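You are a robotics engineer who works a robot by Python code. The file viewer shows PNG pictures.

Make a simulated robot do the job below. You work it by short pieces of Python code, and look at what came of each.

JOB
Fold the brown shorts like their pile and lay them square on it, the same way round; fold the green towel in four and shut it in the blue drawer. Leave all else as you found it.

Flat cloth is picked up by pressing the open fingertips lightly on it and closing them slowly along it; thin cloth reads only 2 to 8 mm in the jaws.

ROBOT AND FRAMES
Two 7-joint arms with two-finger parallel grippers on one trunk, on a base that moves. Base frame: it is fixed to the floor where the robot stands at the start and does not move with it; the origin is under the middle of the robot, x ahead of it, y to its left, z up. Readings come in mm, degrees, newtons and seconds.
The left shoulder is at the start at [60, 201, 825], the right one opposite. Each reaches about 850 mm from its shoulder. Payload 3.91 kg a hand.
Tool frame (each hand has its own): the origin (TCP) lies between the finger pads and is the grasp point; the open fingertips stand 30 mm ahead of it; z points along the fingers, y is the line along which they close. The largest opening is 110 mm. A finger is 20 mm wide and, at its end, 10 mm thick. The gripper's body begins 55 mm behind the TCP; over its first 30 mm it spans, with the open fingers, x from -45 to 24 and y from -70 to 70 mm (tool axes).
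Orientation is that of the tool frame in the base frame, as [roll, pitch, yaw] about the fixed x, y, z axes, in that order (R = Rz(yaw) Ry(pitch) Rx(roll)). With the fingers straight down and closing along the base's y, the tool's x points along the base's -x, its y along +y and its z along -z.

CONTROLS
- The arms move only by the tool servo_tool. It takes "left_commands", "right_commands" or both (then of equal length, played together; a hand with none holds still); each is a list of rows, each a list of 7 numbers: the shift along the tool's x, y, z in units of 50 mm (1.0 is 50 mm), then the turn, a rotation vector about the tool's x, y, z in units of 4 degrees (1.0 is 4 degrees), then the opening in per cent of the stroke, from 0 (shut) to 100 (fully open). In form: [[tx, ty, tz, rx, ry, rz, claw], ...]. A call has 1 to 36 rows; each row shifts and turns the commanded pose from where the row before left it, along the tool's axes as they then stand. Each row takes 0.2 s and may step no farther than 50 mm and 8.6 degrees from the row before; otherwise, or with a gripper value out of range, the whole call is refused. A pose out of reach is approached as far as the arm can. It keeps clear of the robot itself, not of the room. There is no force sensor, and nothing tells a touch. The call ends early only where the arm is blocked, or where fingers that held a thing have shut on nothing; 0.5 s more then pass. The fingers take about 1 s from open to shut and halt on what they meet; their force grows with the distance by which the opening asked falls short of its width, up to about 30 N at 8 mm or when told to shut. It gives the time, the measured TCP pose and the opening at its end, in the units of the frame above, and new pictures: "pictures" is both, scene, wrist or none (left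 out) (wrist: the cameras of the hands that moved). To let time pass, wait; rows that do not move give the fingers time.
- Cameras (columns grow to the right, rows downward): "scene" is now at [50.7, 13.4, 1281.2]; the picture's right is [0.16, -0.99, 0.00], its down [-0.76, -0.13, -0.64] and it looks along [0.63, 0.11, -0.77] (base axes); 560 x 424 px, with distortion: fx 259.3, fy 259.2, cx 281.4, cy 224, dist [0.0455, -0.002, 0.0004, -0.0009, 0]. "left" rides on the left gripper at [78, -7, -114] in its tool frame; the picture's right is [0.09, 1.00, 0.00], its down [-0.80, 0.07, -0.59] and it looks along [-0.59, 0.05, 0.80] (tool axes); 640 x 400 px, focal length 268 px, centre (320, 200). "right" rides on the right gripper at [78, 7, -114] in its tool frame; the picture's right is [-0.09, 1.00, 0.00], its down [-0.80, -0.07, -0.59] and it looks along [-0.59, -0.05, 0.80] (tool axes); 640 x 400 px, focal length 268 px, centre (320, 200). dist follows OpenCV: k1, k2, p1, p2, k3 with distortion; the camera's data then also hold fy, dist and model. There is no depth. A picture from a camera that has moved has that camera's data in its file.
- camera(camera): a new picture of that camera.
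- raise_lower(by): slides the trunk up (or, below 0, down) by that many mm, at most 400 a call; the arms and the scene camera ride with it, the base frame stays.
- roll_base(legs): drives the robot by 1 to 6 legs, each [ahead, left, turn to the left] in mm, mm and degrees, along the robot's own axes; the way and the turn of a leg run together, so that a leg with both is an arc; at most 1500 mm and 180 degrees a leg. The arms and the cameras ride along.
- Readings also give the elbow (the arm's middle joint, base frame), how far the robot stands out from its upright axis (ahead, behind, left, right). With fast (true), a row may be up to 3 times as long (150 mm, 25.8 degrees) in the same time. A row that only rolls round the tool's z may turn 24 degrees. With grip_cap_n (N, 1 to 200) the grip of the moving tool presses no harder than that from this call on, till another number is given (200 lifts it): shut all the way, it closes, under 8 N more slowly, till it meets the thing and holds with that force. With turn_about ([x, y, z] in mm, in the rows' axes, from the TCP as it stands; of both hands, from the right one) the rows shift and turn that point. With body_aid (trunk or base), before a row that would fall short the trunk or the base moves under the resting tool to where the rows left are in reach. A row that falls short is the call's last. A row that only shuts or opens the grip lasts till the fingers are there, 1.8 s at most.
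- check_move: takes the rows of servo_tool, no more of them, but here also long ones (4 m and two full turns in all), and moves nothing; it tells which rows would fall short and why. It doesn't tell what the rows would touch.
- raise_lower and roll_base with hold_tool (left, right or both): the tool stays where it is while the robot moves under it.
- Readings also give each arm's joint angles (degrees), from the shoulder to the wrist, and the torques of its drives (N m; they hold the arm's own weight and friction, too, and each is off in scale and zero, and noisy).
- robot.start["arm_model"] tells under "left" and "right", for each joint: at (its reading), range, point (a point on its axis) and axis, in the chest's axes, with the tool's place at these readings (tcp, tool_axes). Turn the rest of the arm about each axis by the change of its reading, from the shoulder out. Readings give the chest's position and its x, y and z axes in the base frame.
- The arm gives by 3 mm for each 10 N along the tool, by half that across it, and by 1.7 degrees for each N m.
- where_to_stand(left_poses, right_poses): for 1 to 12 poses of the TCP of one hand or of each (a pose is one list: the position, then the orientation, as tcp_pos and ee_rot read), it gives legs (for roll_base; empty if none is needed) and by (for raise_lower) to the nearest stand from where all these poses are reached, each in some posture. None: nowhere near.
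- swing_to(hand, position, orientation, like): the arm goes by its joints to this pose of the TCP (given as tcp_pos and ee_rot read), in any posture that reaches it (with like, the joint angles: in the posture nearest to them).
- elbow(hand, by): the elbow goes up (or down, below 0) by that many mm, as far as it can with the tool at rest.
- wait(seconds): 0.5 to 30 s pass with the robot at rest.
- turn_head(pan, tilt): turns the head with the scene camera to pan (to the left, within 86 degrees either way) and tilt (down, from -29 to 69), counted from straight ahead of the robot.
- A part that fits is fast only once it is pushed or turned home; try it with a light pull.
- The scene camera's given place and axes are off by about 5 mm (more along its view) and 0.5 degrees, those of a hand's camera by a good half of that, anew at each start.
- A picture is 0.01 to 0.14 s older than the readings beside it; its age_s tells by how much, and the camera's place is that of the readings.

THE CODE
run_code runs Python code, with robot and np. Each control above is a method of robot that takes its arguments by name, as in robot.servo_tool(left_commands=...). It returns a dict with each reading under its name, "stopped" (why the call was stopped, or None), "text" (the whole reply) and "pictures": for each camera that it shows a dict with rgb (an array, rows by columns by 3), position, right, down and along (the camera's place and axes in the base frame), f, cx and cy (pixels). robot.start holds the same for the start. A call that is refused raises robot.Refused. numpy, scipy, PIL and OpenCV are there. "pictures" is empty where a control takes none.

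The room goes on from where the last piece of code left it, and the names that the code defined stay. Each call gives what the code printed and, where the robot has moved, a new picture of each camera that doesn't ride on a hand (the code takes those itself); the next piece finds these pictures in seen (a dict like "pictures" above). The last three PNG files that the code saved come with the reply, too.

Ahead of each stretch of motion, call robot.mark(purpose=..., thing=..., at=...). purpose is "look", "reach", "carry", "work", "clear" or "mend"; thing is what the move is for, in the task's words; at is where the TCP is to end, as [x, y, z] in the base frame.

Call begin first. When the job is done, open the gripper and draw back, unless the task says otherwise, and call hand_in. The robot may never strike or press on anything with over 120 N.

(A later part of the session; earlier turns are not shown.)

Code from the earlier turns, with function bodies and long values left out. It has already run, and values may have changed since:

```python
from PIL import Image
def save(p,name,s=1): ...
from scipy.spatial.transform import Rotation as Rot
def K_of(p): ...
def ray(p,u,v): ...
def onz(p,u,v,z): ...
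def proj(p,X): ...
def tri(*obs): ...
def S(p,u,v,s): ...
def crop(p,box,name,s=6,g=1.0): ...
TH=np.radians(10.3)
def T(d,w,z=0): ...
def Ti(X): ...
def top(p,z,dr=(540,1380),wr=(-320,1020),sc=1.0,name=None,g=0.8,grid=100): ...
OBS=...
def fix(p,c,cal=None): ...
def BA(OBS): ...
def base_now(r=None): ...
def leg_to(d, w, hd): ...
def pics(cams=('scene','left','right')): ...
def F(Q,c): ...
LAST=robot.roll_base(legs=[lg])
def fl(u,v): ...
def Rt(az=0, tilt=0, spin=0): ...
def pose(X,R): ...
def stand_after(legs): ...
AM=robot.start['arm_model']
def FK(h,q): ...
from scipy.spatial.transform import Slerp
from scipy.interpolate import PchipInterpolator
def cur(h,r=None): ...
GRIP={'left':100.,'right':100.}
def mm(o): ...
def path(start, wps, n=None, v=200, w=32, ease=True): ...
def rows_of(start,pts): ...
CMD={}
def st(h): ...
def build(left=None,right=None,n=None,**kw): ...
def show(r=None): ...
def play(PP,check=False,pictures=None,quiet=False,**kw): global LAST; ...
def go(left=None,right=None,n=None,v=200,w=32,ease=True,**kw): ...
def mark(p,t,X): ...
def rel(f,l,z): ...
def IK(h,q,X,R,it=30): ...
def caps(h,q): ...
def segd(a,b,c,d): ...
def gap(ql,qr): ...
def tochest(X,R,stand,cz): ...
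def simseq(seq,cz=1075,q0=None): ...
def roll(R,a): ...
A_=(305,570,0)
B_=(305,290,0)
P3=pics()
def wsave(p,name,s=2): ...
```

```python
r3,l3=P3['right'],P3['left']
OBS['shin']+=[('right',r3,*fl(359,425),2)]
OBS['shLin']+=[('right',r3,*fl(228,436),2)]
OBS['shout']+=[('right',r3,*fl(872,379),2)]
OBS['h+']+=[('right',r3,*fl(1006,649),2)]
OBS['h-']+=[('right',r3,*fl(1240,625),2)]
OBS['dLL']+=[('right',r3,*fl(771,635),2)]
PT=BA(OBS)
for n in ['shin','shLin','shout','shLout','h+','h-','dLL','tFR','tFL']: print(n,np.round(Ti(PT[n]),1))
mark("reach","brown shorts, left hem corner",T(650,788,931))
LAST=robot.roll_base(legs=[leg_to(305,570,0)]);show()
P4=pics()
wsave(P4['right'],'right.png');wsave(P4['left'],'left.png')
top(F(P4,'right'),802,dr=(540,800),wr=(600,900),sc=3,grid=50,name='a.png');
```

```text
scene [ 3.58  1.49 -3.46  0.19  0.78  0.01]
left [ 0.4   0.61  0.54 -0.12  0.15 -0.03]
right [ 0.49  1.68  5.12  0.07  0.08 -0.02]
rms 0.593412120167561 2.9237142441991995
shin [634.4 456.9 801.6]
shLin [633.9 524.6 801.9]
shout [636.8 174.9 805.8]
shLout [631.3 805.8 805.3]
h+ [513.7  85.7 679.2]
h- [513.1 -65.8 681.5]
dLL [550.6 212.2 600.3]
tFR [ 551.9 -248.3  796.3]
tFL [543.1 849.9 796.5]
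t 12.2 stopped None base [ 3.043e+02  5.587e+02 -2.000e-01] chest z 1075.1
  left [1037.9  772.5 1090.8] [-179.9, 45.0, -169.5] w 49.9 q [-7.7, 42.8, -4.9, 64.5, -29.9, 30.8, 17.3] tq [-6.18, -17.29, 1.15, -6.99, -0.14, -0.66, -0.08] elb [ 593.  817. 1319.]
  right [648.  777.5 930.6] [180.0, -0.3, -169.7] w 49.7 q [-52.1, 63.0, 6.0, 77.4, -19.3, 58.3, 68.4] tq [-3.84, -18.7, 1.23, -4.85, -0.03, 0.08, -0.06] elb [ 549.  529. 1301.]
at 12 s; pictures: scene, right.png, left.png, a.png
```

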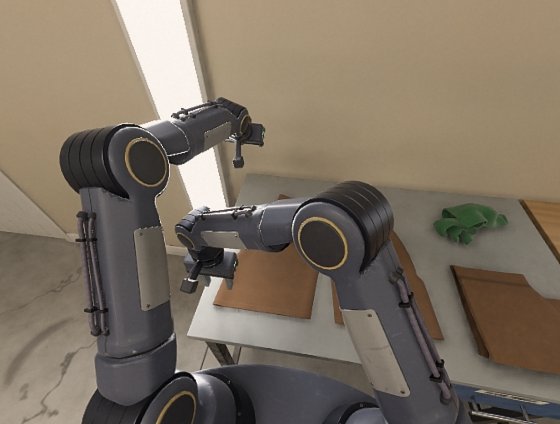

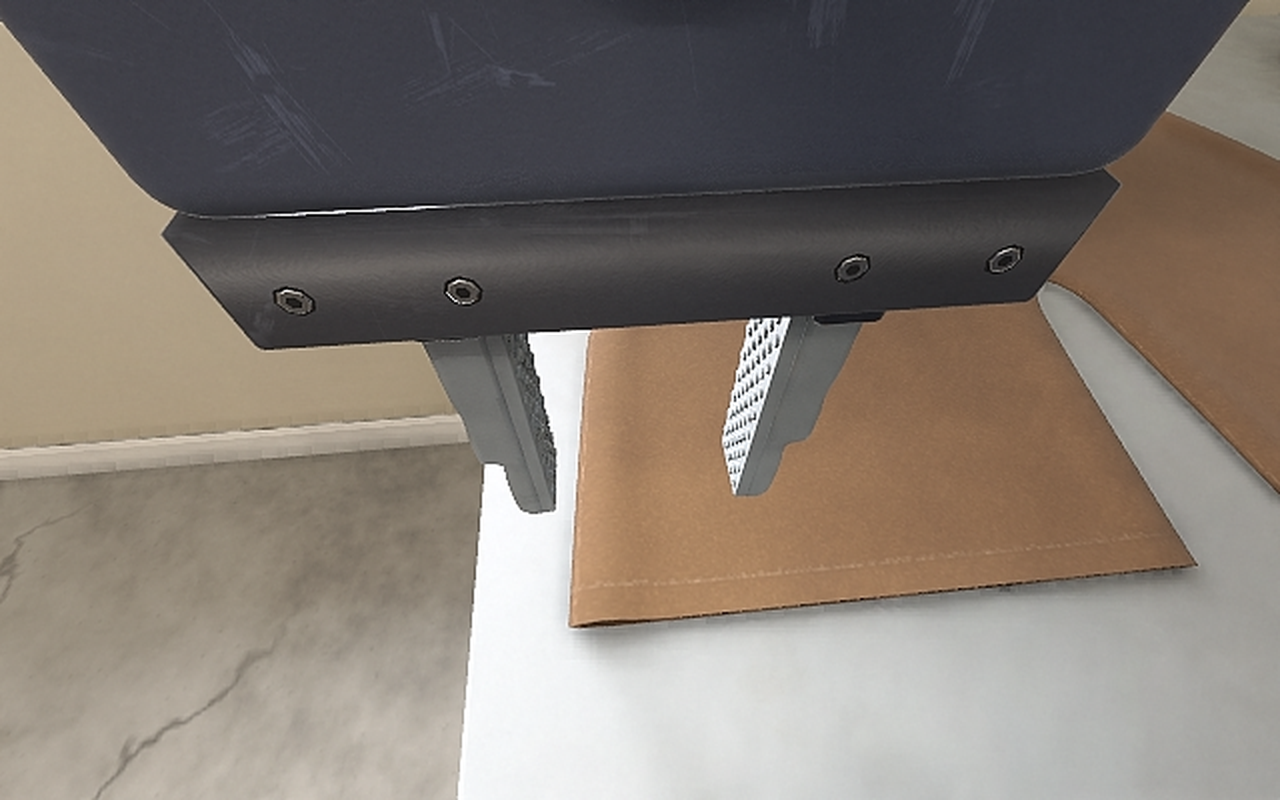

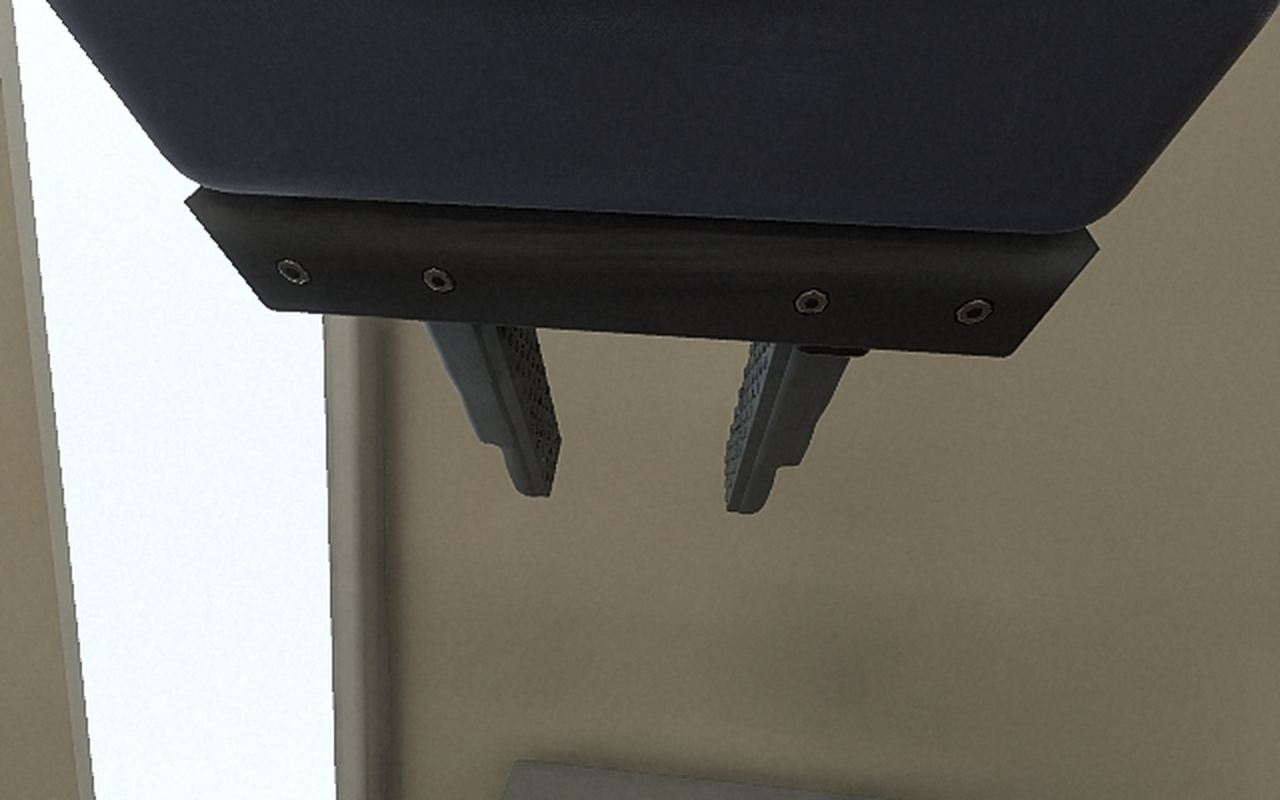

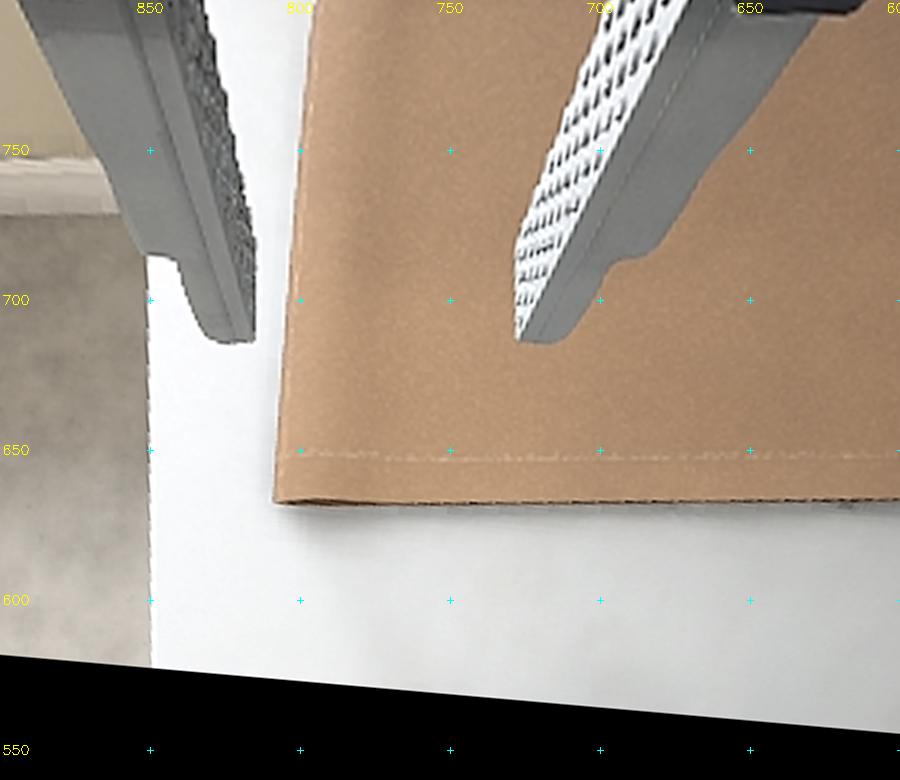

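```python
def tq(h,n=6):
    out=[]
    for _ in range(n):
        r=robot.camera(camera=h)
        if h+'_joint torques' not in r: return np.array(LAST[h+'_joint torques'])
        out.append(r[h+'_joint torques'])
    return np.mean(out,0)
def Jv(h,q):
    x=FK(h,q)[0];J=[]
    for i in range(7):
        q2=np.array(q,float);q2[i]+=0.01;J.append((FK(h,q2)[0]-x)/np.radians(0.01)/1000)
    return np.array(J).T
def force(h,t0,t1=None):
    t1=np.array(LAST[h+'_joint torques']) if t1 is None else t1
    J=Jv(h,LAST[h+'_joint angles']);return np.round(np.linalg.lstsq(J.T,-(t1-t0),rcond=0.05)[0],1)
mark("reach","brown shorts, left hem corner",T(653,789,827))
go(right=[(T(653,789,870),Rt(),None),(T(653,789,832),Rt(),None)],v=130)
t0=np.array(LAST['right_joint torques'])
print(robot.camera(camera='right').keys())
wsave(pics(['right'])['right'],'right.png')
```

```text
right err [-0.2  0.1  0.6] 0.2
t 13.6 stopped None base [ 3.043e+02  5.587e+02 -2.000e-01] chest z 1075.2
  left [1037.8  771.8 1091.2] [-179.9, 45.0, -169.6] w 49.9 q [-7.7, 42.8, -5.0, 64.5, -29.9, 30.8, 17.4] tq [-6.05, -17.23, 1.2, -7.06, -0.14, -0.7, -0.12] elb [ 593.  817. 1319.]
  right [652.8 789.1 832.6] [-179.9, 0.2, -169.7] w 49.7 q [-51.8, 75.1, 3.4, 74.7, -20.8, 48.5, 69.3] tq [-3.72, -18.88, 1.28, -4.0, 0.08, -0.05, -0.11] elb [ 566.  570. 1245.]
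dict_keys(['stopped', 'text', 'taken', 'pictures'])
at 14 s; pictures: scene, right.png
```

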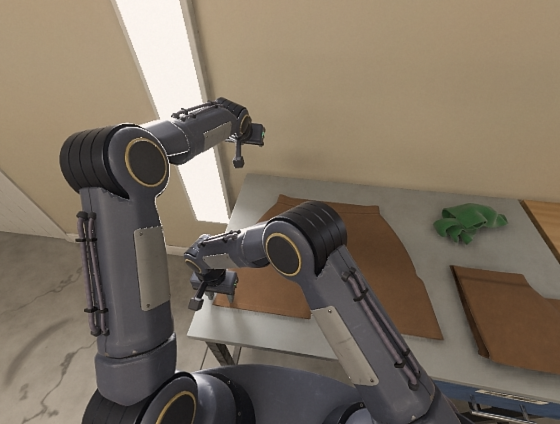

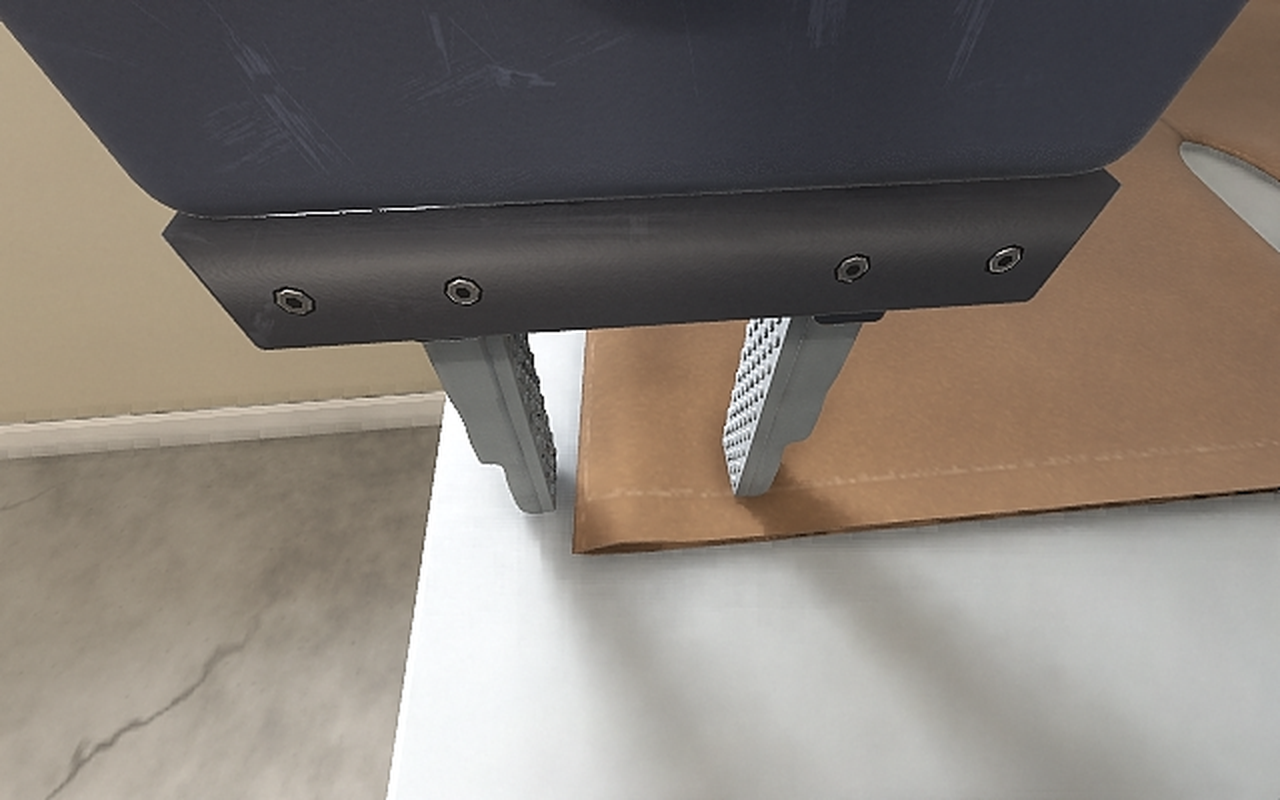

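```python
go(right=[(T(653,789,827.5),Rt(),None)],n=1)
print('F',force('right',t0))
wsave(pics(['right'])['right'],'right.png')
```

```text
right err [0.  0.2 4.4] 0.4
t 14.1 stopped None base [ 3.043e+02  5.587e+02 -2.000e-01] chest z 1075.4
  left [1037.5  771.6 1091.3] [-179.9, 45.0, -169.6] w 49.9 q [-7.7, 42.9, -5.0, 64.5, -29.9, 30.7, 17.3] tq [-5.5, -16.91, 1.17, -7.17, -0.11, -0.66, -0.16] elb [ 593.  817. 1319.]
  right [653.  789.2 831.9] [-179.7, 0.2, -169.8] w 49.9 q [-51.8, 75.3, 3.4, 74.3, -20.8, 48.7, 69.3] tq [-3.19, -14.24, 0.16, -2.86, -0.01, -0.39, -0.12] elb [ 566.  571. 1244.]
F [-1.5 -2.  10.2]
at 14 s; pictures: scene, right.png
```

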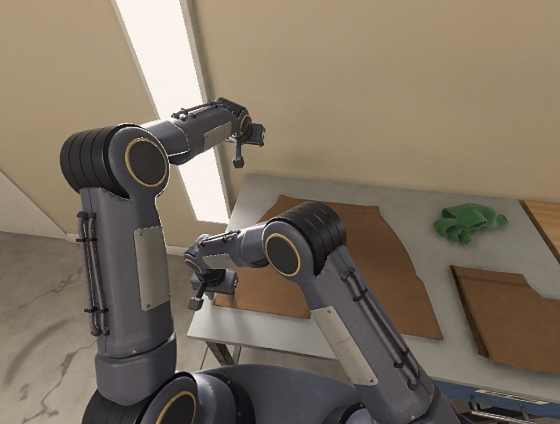

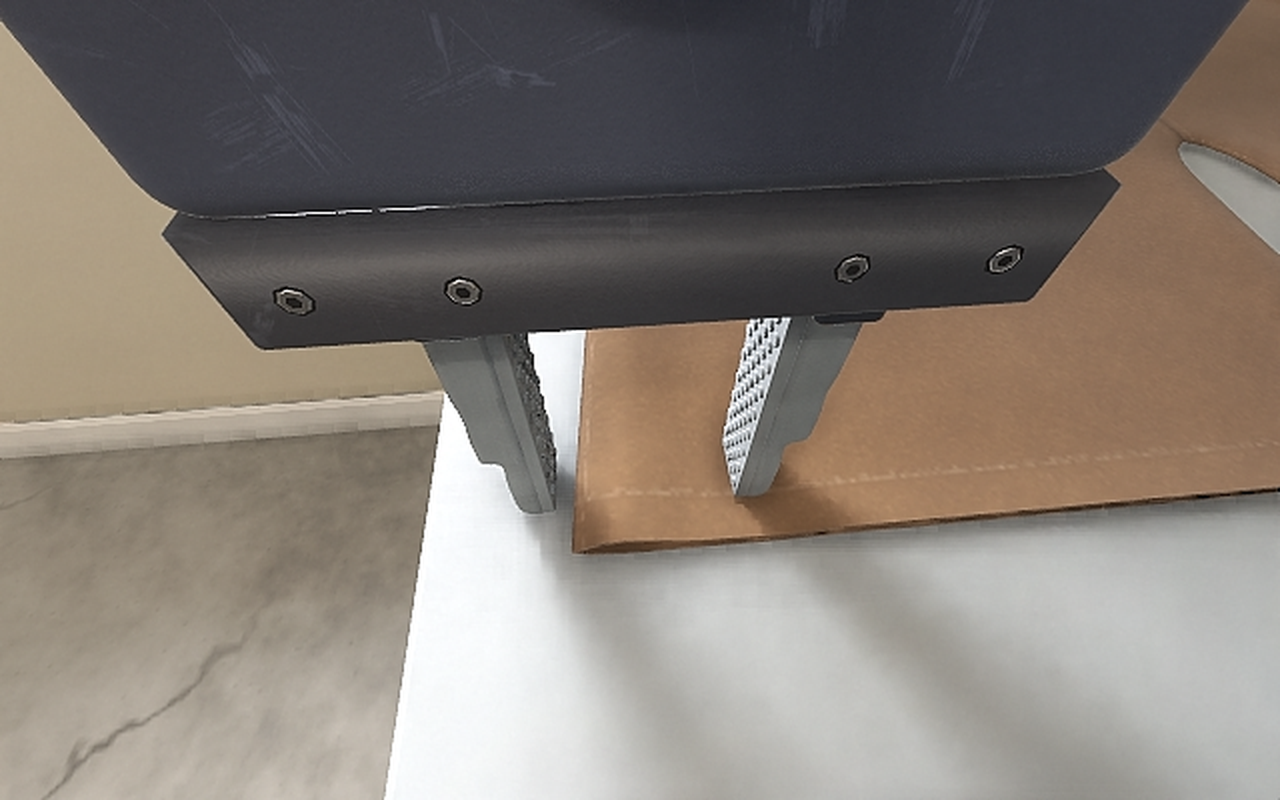

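```python
X,R=cur('right')
go(right=[(X+T(0,-5,0),R,mm(30))],n=4,ease=False)
print('F',force('right',t0))
wsave(pics(['right'])['right'],'right.png')
```

```text
right err [0.8 0.9 0.1] 0.2
t 15.2 stopped None base [ 3.043e+02  5.587e+02 -2.000e-01] chest z 1075.1
  left [1037.8  771.9 1090.9] [-179.9, 45.0, -169.6] w 49.9 q [-7.6, 42.9, -4.9, 64.4, -29.9, 30.8, 17.3] tq [-6.19, -17.71, 1.01, -6.8, -0.18, -0.67, -0.12] elb [ 593.  817. 1318.]
  right [653.8 785.  832. ] [-179.8, 0.1, -169.9] w 29.2 q [-51.5, 74.8, 3.3, 75.2, -20.8, 48.3, 69.1] tq [-2.73, -14.38, 0.49, -1.34, 0.08, -0.06, -0.08] elb [ 568.  568. 1246.]
F [0.7 1.3 8.5]
at 15 s; pictures: scene, right.png
```

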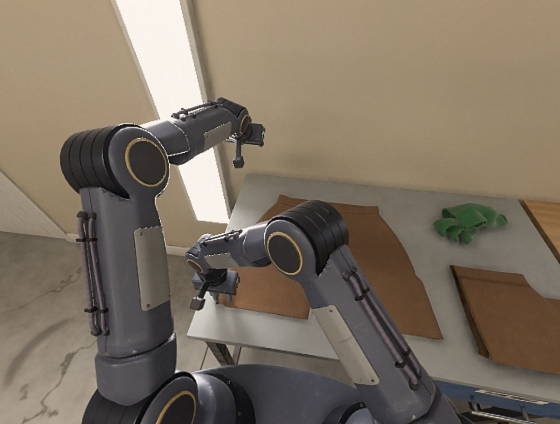

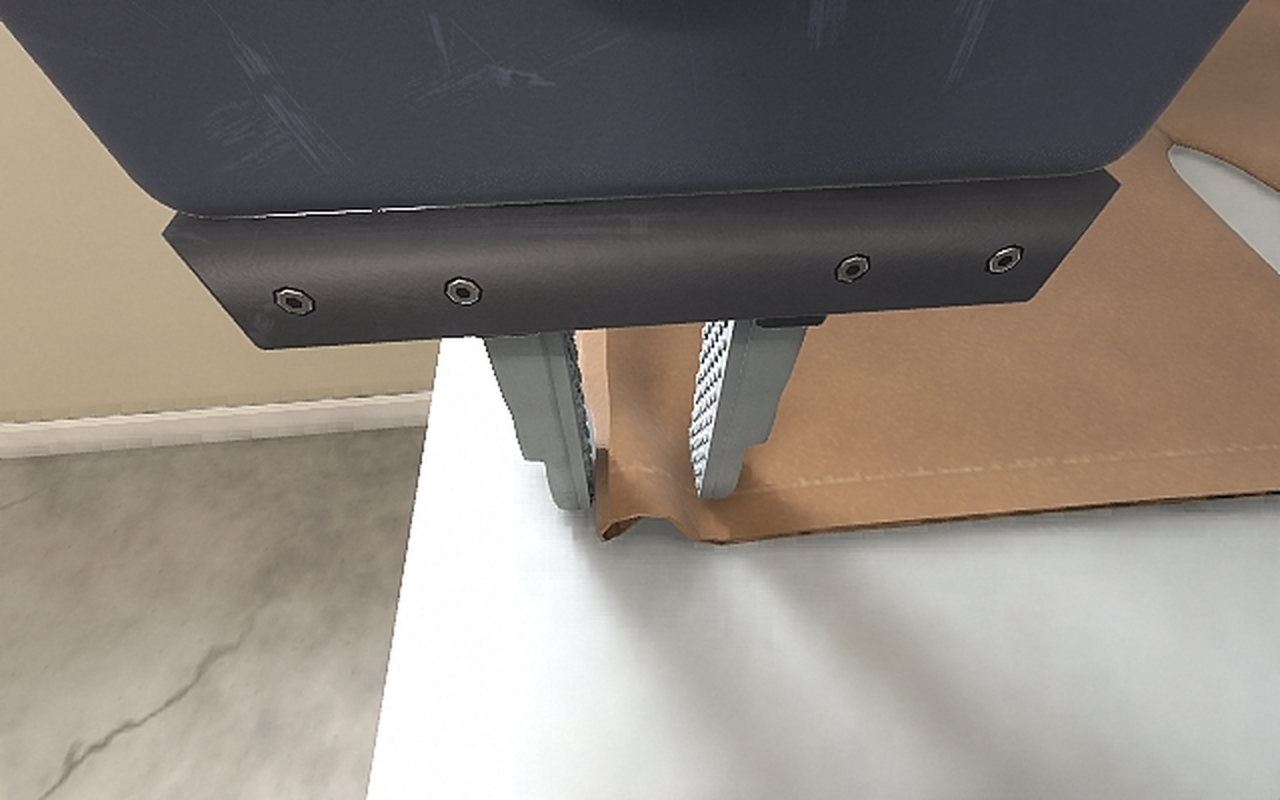

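```python
def play(PP,check=False,pictures=None,quiet=False,**kw):
    global LAST
    a={h+'_commands':rows_of(st(h),PP[h]) for h in PP}
    if check:
        t=robot.check_move(**a)['text'];print(t);return t
    if pictures: kw['pictures']=pictures
    LAST=robot.servo_tool(**a,**kw)
    for h in PP:
        GRIP[h]=PP[h][-1][2]
        e=np.linalg.norm(cur(h)[0]-PP[h][-1][0])
        if LAST['stopped'] or e>15: CMD.pop(h,None)
        else: CMD[h]=(PP[h][-1][0],PP[h][-1][1])
        if e>3 or not quiet: print(h,'err',np.round(Ti(cur(h)[0]-PP[h][-1][0]),1),round(np.degrees((cur(h)[1].inv()*PP[h][-1][1]).magnitude()),1))
    if LAST['stopped']: print(LAST['text'])
    if not quiet or LAST['stopped']: show()
    return LAST
def show(r=None):
    r=LAST if r is None else r
    print('t',r['time'],'stopped',r['stopped'],'base',[round(float(x),1) for x in [*Ti([*base_now(r)[:2],0])[:2],base_now(r)[2]-np.degrees(TH)]],'chest z',r['chest position'][2])
    for h in ('left','right'):
        print(' ',h,np.round(Ti(r[h+'_tcp_pos']),1),r[h+'_ee_rot'],'w',r[h+'_gripper_width'],'q',r[h+'_joint angles'],'elb',np.round(Ti(r[h+'_elbow'])))
CMD['right']=(T(653,784,827),Rt())
go(right=[(T(653,779,827),None,0)],n=5,ease=False)
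go(right=[(None,None,0)],n=2,quiet=True)
wsave(pics(['right'])['right'],'a.png')
mark("work","brown shorts, left leg over the right",T(653,745,880))
go(right=[(T(653,773,850),None,None),(T(653,745,880),roll(Rt(),8),None)],v=100)
wsave(pics(['right'])['right'],'right.png')
```

```text
right err [1.1 1.6 5.1] 0.3
t 16.4 stopped None base [304.3, 558.7, -0.2] chest z 1075.1
  left [1037.8  772.1 1091. ] [-179.9, 45.0, -169.5] w 49.9 q [-7.6, 42.9, -4.9, 64.4, -29.9, 30.8, 17.3] elb [ 593.  818. 1319.]
  right [654.1 780.6 832.1] [179.8, -0.1, -169.9] w 6.9 q [-51.0, 74.1, 3.3, 76.5, -20.8, 47.3, 68.9] elb [ 569.  564. 1249.]
right err [1.1 1.6 5.1] 0.4
right err [-0.1 -0.3 -0.1] 0.2
t 18.3 stopped None base [304.3, 558.7, -0.2] chest z 1075.1
  left [1037.9  772.1 1091.1] [-179.9, 45.0, -169.5] w 49.9 q [-7.7, 42.8, -4.9, 64.5, -29.9, 30.8, 17.3] elb [ 593.  818. 1319.]
  right [652.9 744.7 879.9] [171.9, -0.1, -169.9] w 3.9 q [-46.1, 61.5, 5.2, 90.7, -20.1, 38.7, 65.8] elb [ 570.  504. 1300.]
at 18 s; pictures: scene, a.png, right.png
```

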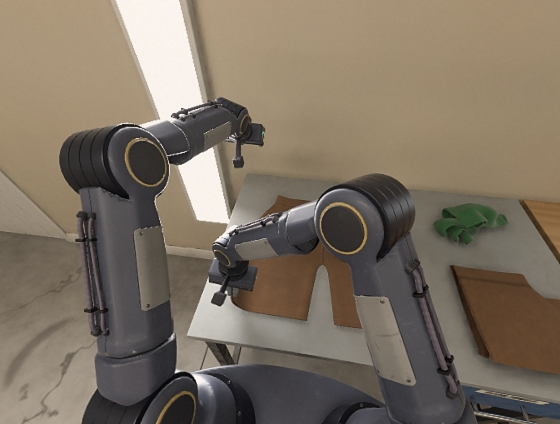

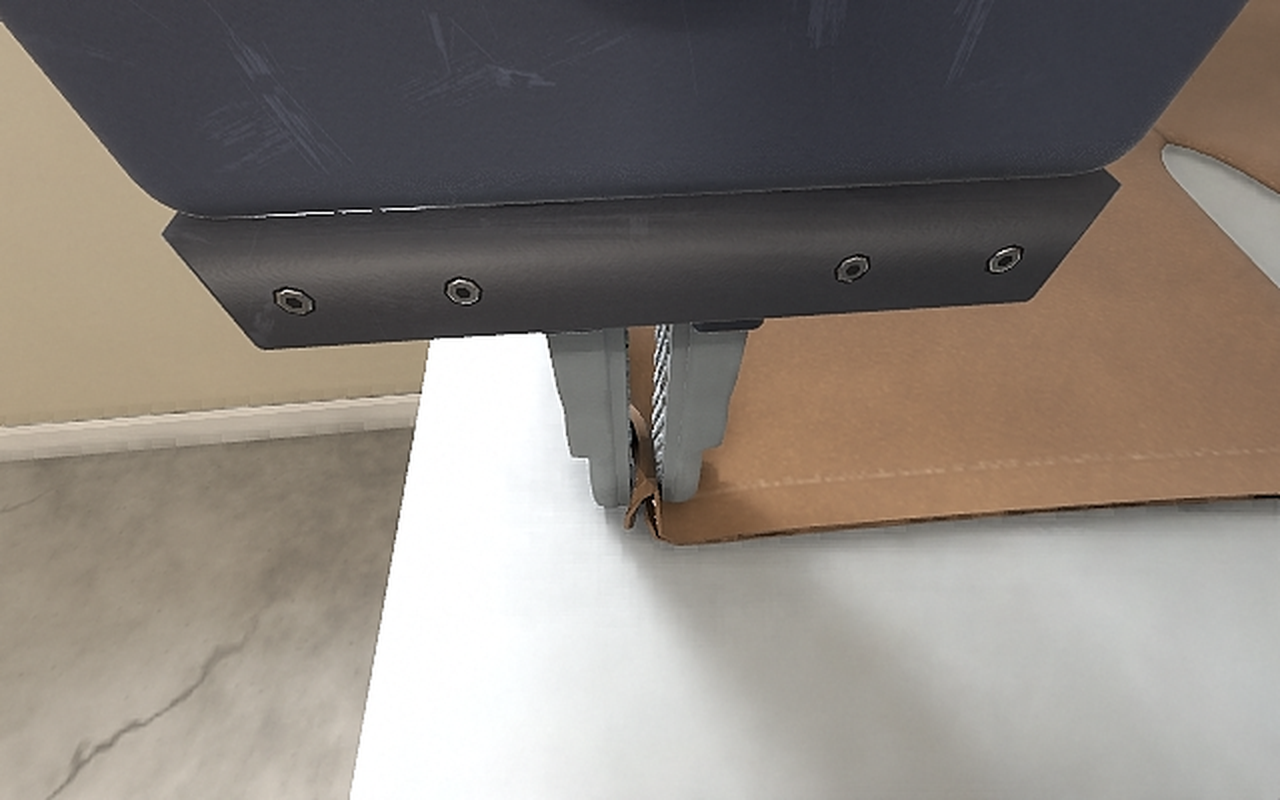

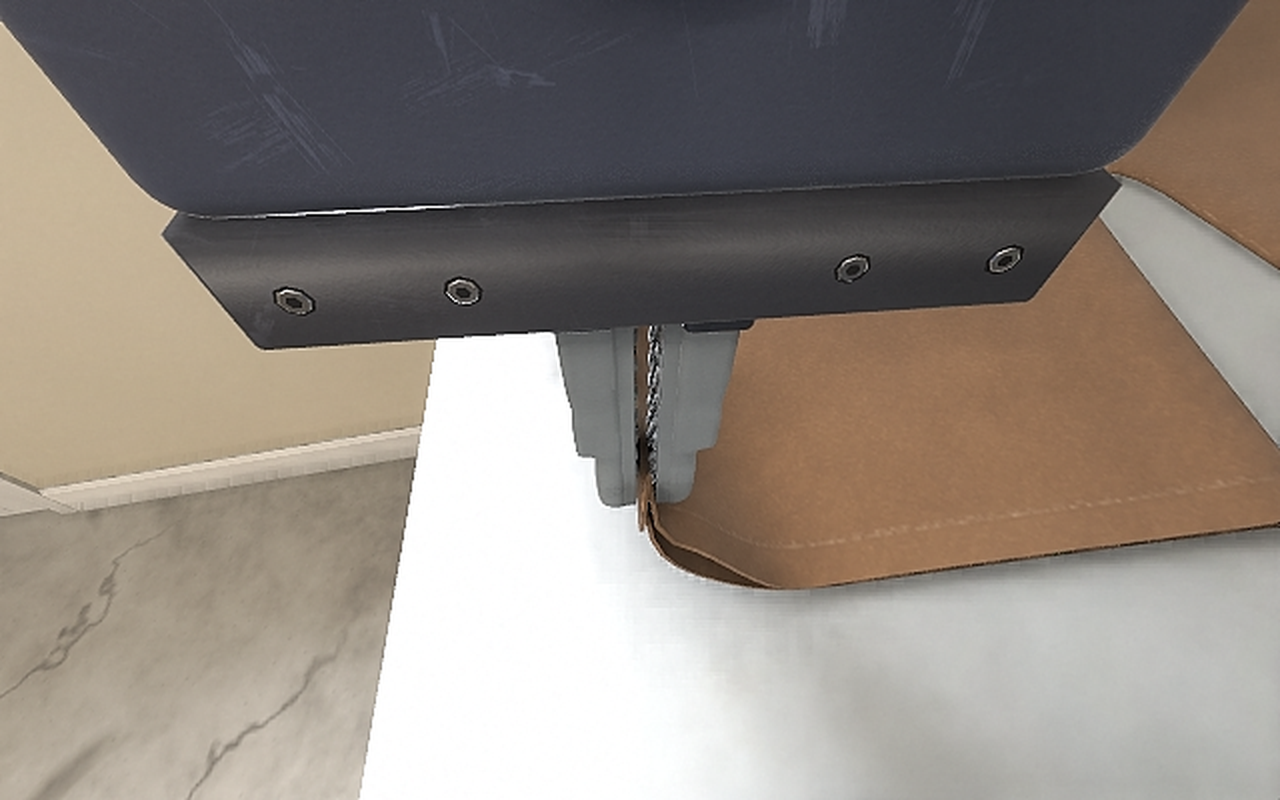

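```python
mark("reach","brown shorts, left waist corner",T(1070,675,885))
Lw=[(T(1055,730,1030),Rt(0,45),None),(T(1070,675,885),Rt(0,45),None)]
Rw=[(T(653,690,915),roll(Rt(),20),None),(T(653,650,925),roll(Rt(),25),None)]
go(left=Lw,right=Rw,check=True,v=130)
go(left=Lw,right=Rw,v=130)
P5=pics()
wsave(P5['right'],'right.png');wsave(P5['left'],'left.png')
top(F(P5,'left'),808,dr=(980,1200),wr=(560,800),sc=4,grid=20,name='a.png');
```

```text
every row is in reach
left err [ 0.1  0.2 -0. ] 0.1
right err [ 1.6 -0.1 -0.6] 0.4
t 21.4 stopped None base [304.3, 558.7, -0.2] chest z 1075.1
  left [1070.1  675.2  885. ] [180.0, 45.0, -169.6] w 49.9 q [-16.7, 70.7, -21.3, 58.9, -31.8, 11.8, 37.8] elb [ 670.  714. 1211.]
  right [654.6 649.9 924.4] [155.2, -0.3, -169.8] w 3.9 q [-23.2, 43.6, 15.3, 113.8, -17.4, 21.9, 50.2] elb [ 578.  361. 1337.]
at 22 s; pictures: scene, right.png, left.png, a.png
```

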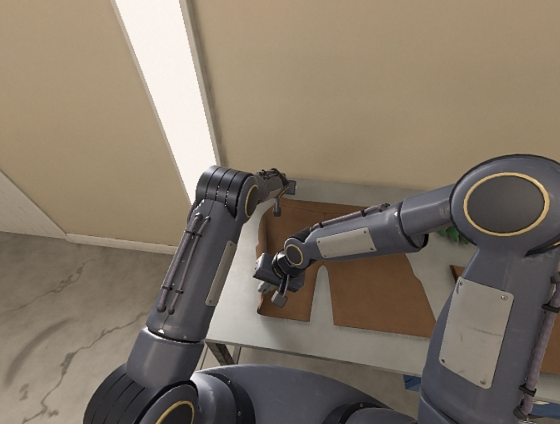

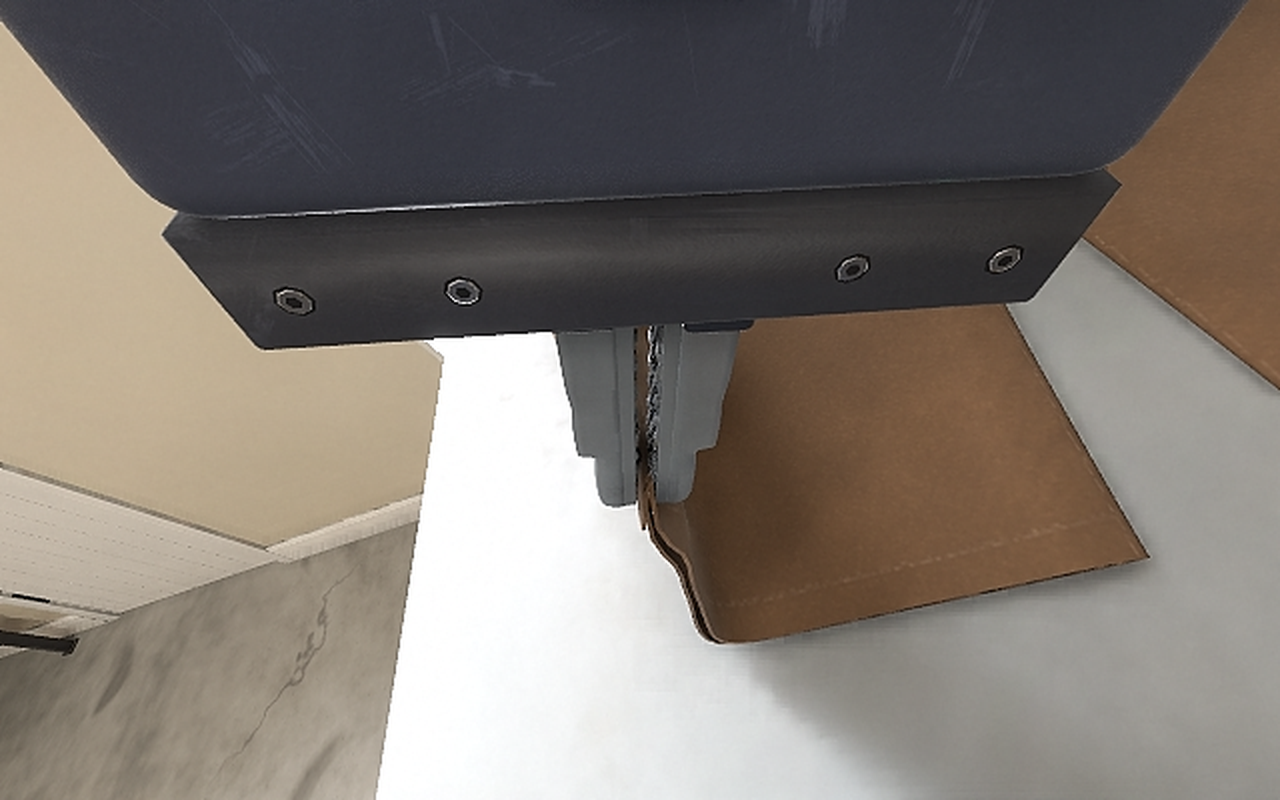

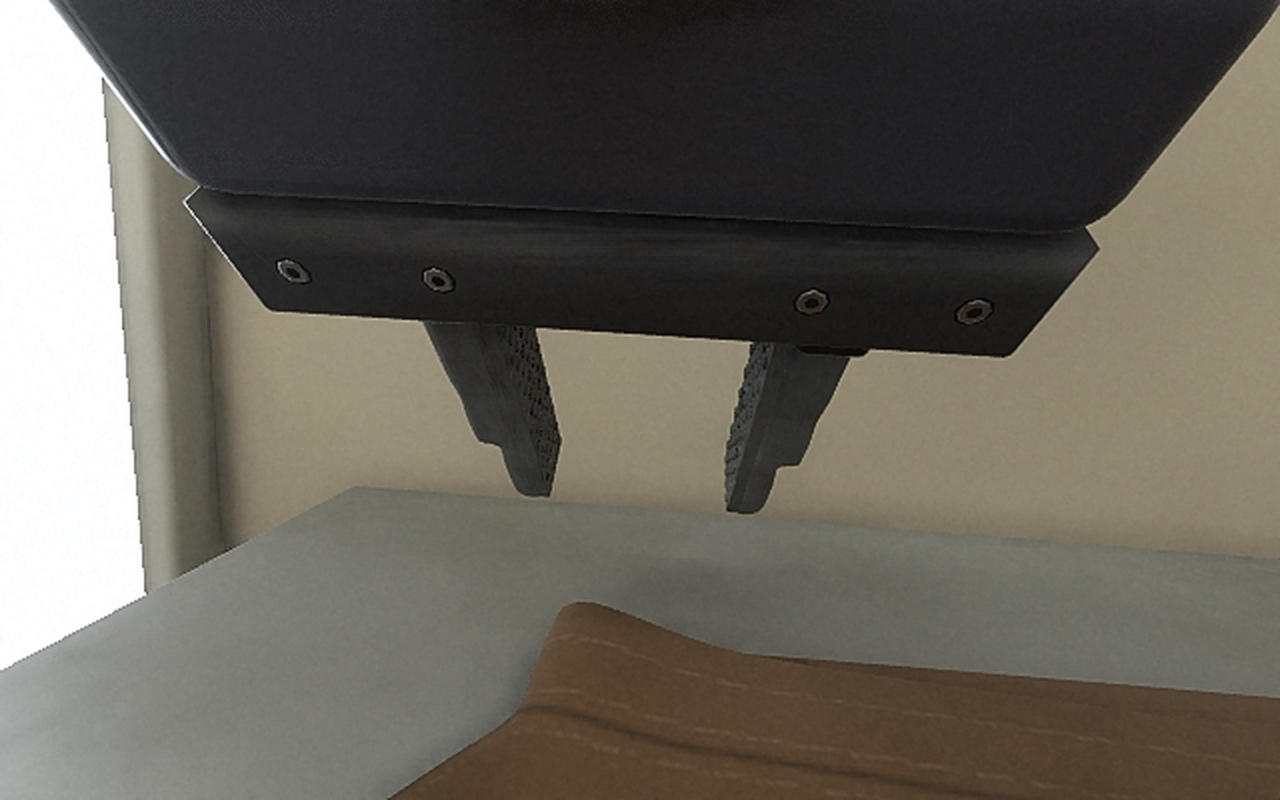

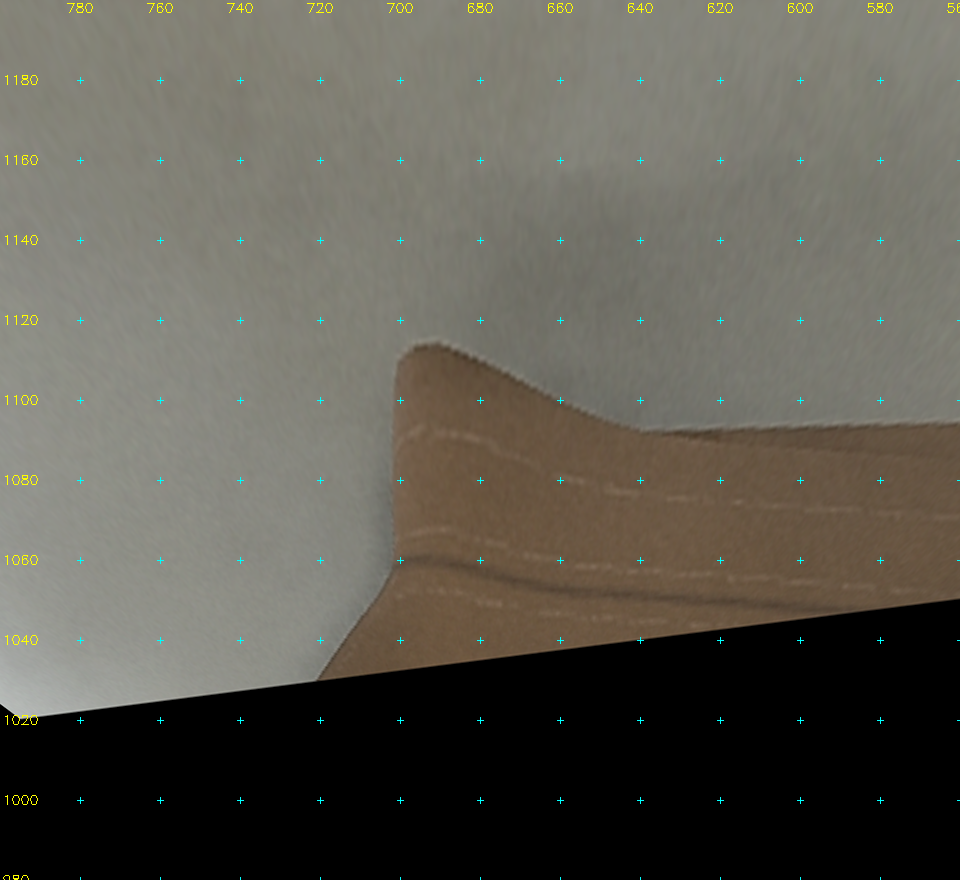

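```python
top(F(P5,'scene'),803,dr=(560,1200),wr=(100,880),sc=1.5,grid=50,name='b.png');
mark("reach","brown shorts, left waist corner",T(1063,685,827))
go(left=[(T(1063,686,850),None,None),(T(1063,686,827),None,None)],v=70)
wsave(pics(['left'])['left'],'a.png')
```

```text
left err [0.6 0.6 3.5] 0.4
t 23.1 stopped None base [304.3, 558.7, -0.2] chest z 1075.3
  left [1063.6  686.6  830.5] [-179.7, 45.3, -169.4] w 49.9 q [-15.9, 76.5, -25.9, 59.2, -30.6, 4.7, 40.6] elb [ 681.  704. 1180.]
  right [653.8 649.9 924.6] [155.2, -0.2, -169.8] w 3.9 q [-23.2, 43.6, 15.3, 113.8, -17.4, 21.9, 50.2] elb [ 578.  361. 1337.]
at 23 s; pictures: scene, b.png, a.png
```

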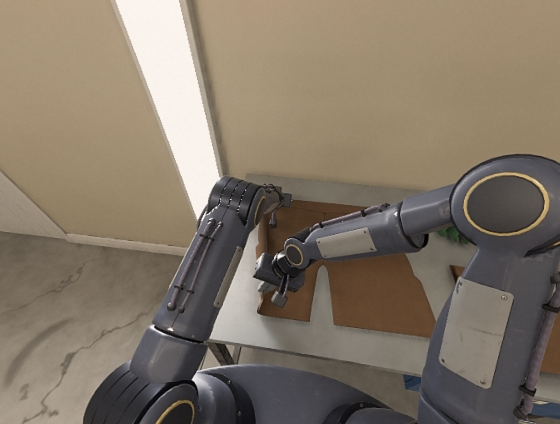

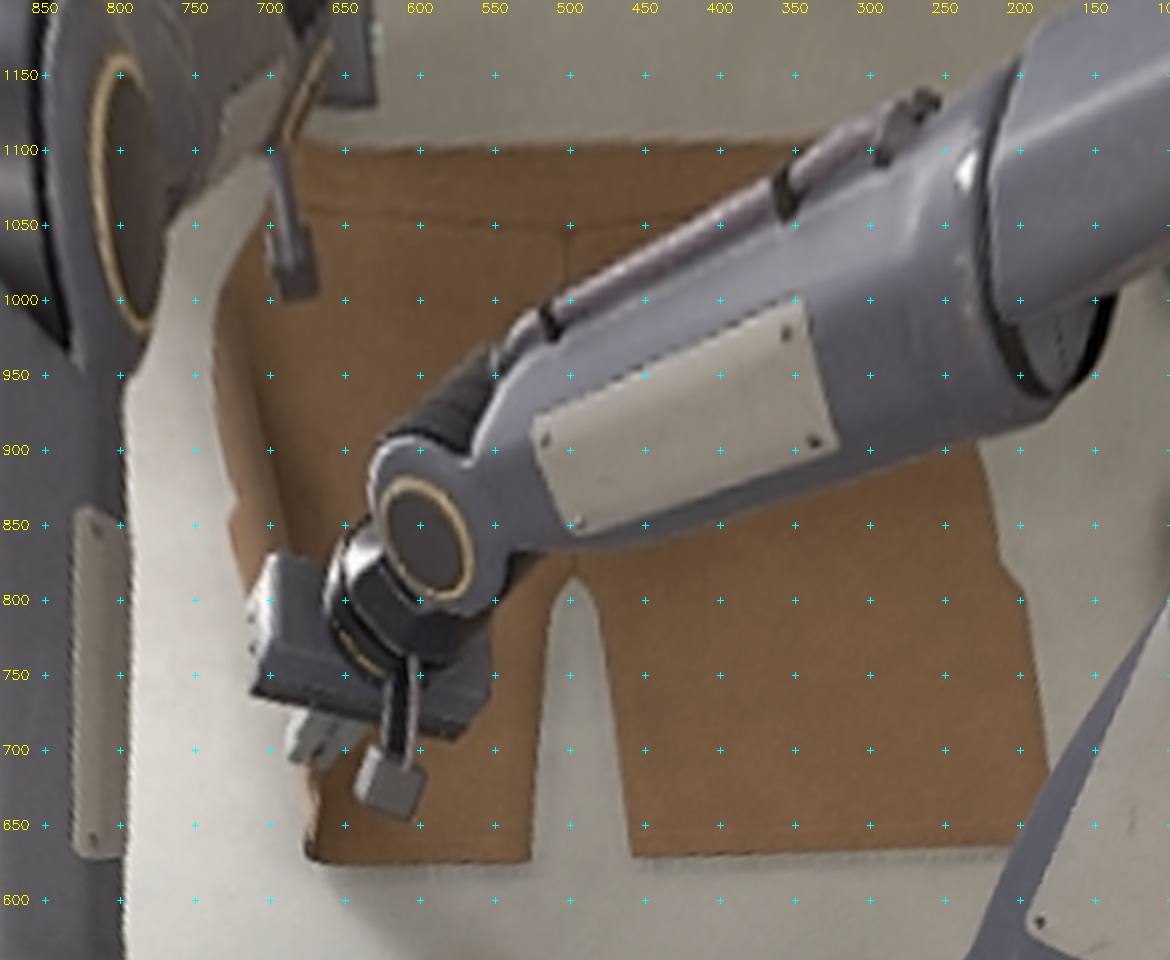

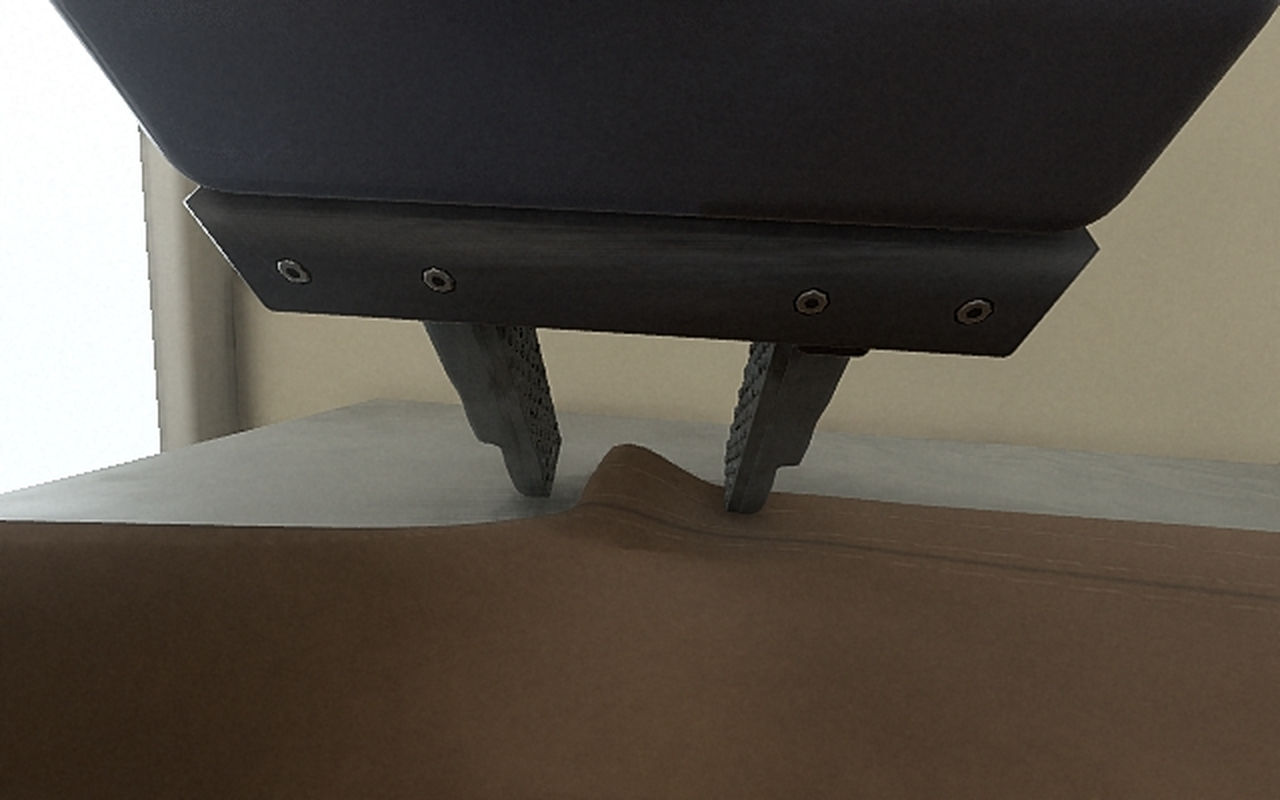

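```python
go(left=[(T(1063,671,827),None,0)],n=8,ease=False)
go(left=[(None,None,0)],n=2,quiet=True)
wsave(pics(['left'])['left'],'a.png')
mark("work","brown shorts, left leg over the right",T(1063,630,910))
Lw=[(T(1063,665,855),None,None),(T(1065,630,905),Rt(0,45),None)]
Rw=[(T(653,630,950),roll(Rt(),27),None),(T(650,580,1000),roll(Rt(),30),None)]
go(left=Lw,right=Rw,v=100)
P6=pics()
wsave(P6['right'],'right.png');wsave(P6['left'],'left.png')
```

```text
left err [0.9 1.2 3.7] 0.5
t 24.9 stopped None base [304.3, 558.7, -0.2] chest z 1075.2
  left [1063.9  672.2  830.7] [-179.7, 45.4, -169.6] w 9.2 q [-17.5, 77.5, -26.7, 58.5, -29.8, 5.3, 41.5] elb [ 679.  694. 1178.]
  right [653.7 649.7 924.8] [154.7, -0.3, -169.8] w 3.9 q [-22.6, 43.6, 15.7, 114.0, -17.3, 21.7, 49.8] elb [ 578.  358. 1336.]
left err [0.9 0.7 3.7] 0.4
left err [ 0.4 -1.   0.3] 0.2
right err [ 1.3 -0.8 -0.5] 0.5
t 27.3 stopped None base [304.3, 558.7, -0.2] chest z 1074.7
  left [1065.4  629.   905.3] [-179.8, 44.9, -169.7] w 8.1 q [-22.4, 71.2, -23.4, 57.7, -29.2, 15.5, 39.8] elb [ 660.  684. 1219.]
  right [651.3 579.2 999.5] [149.9, -0.4, -169.5] w 3.9 q [-0.9, 27.4, 31.7, 119.9, -9.5, 32.0, 36.8] elb [ 519.  258. 1358.]
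at 27 s; pictures: scene, a.png, right.png, left.png
```

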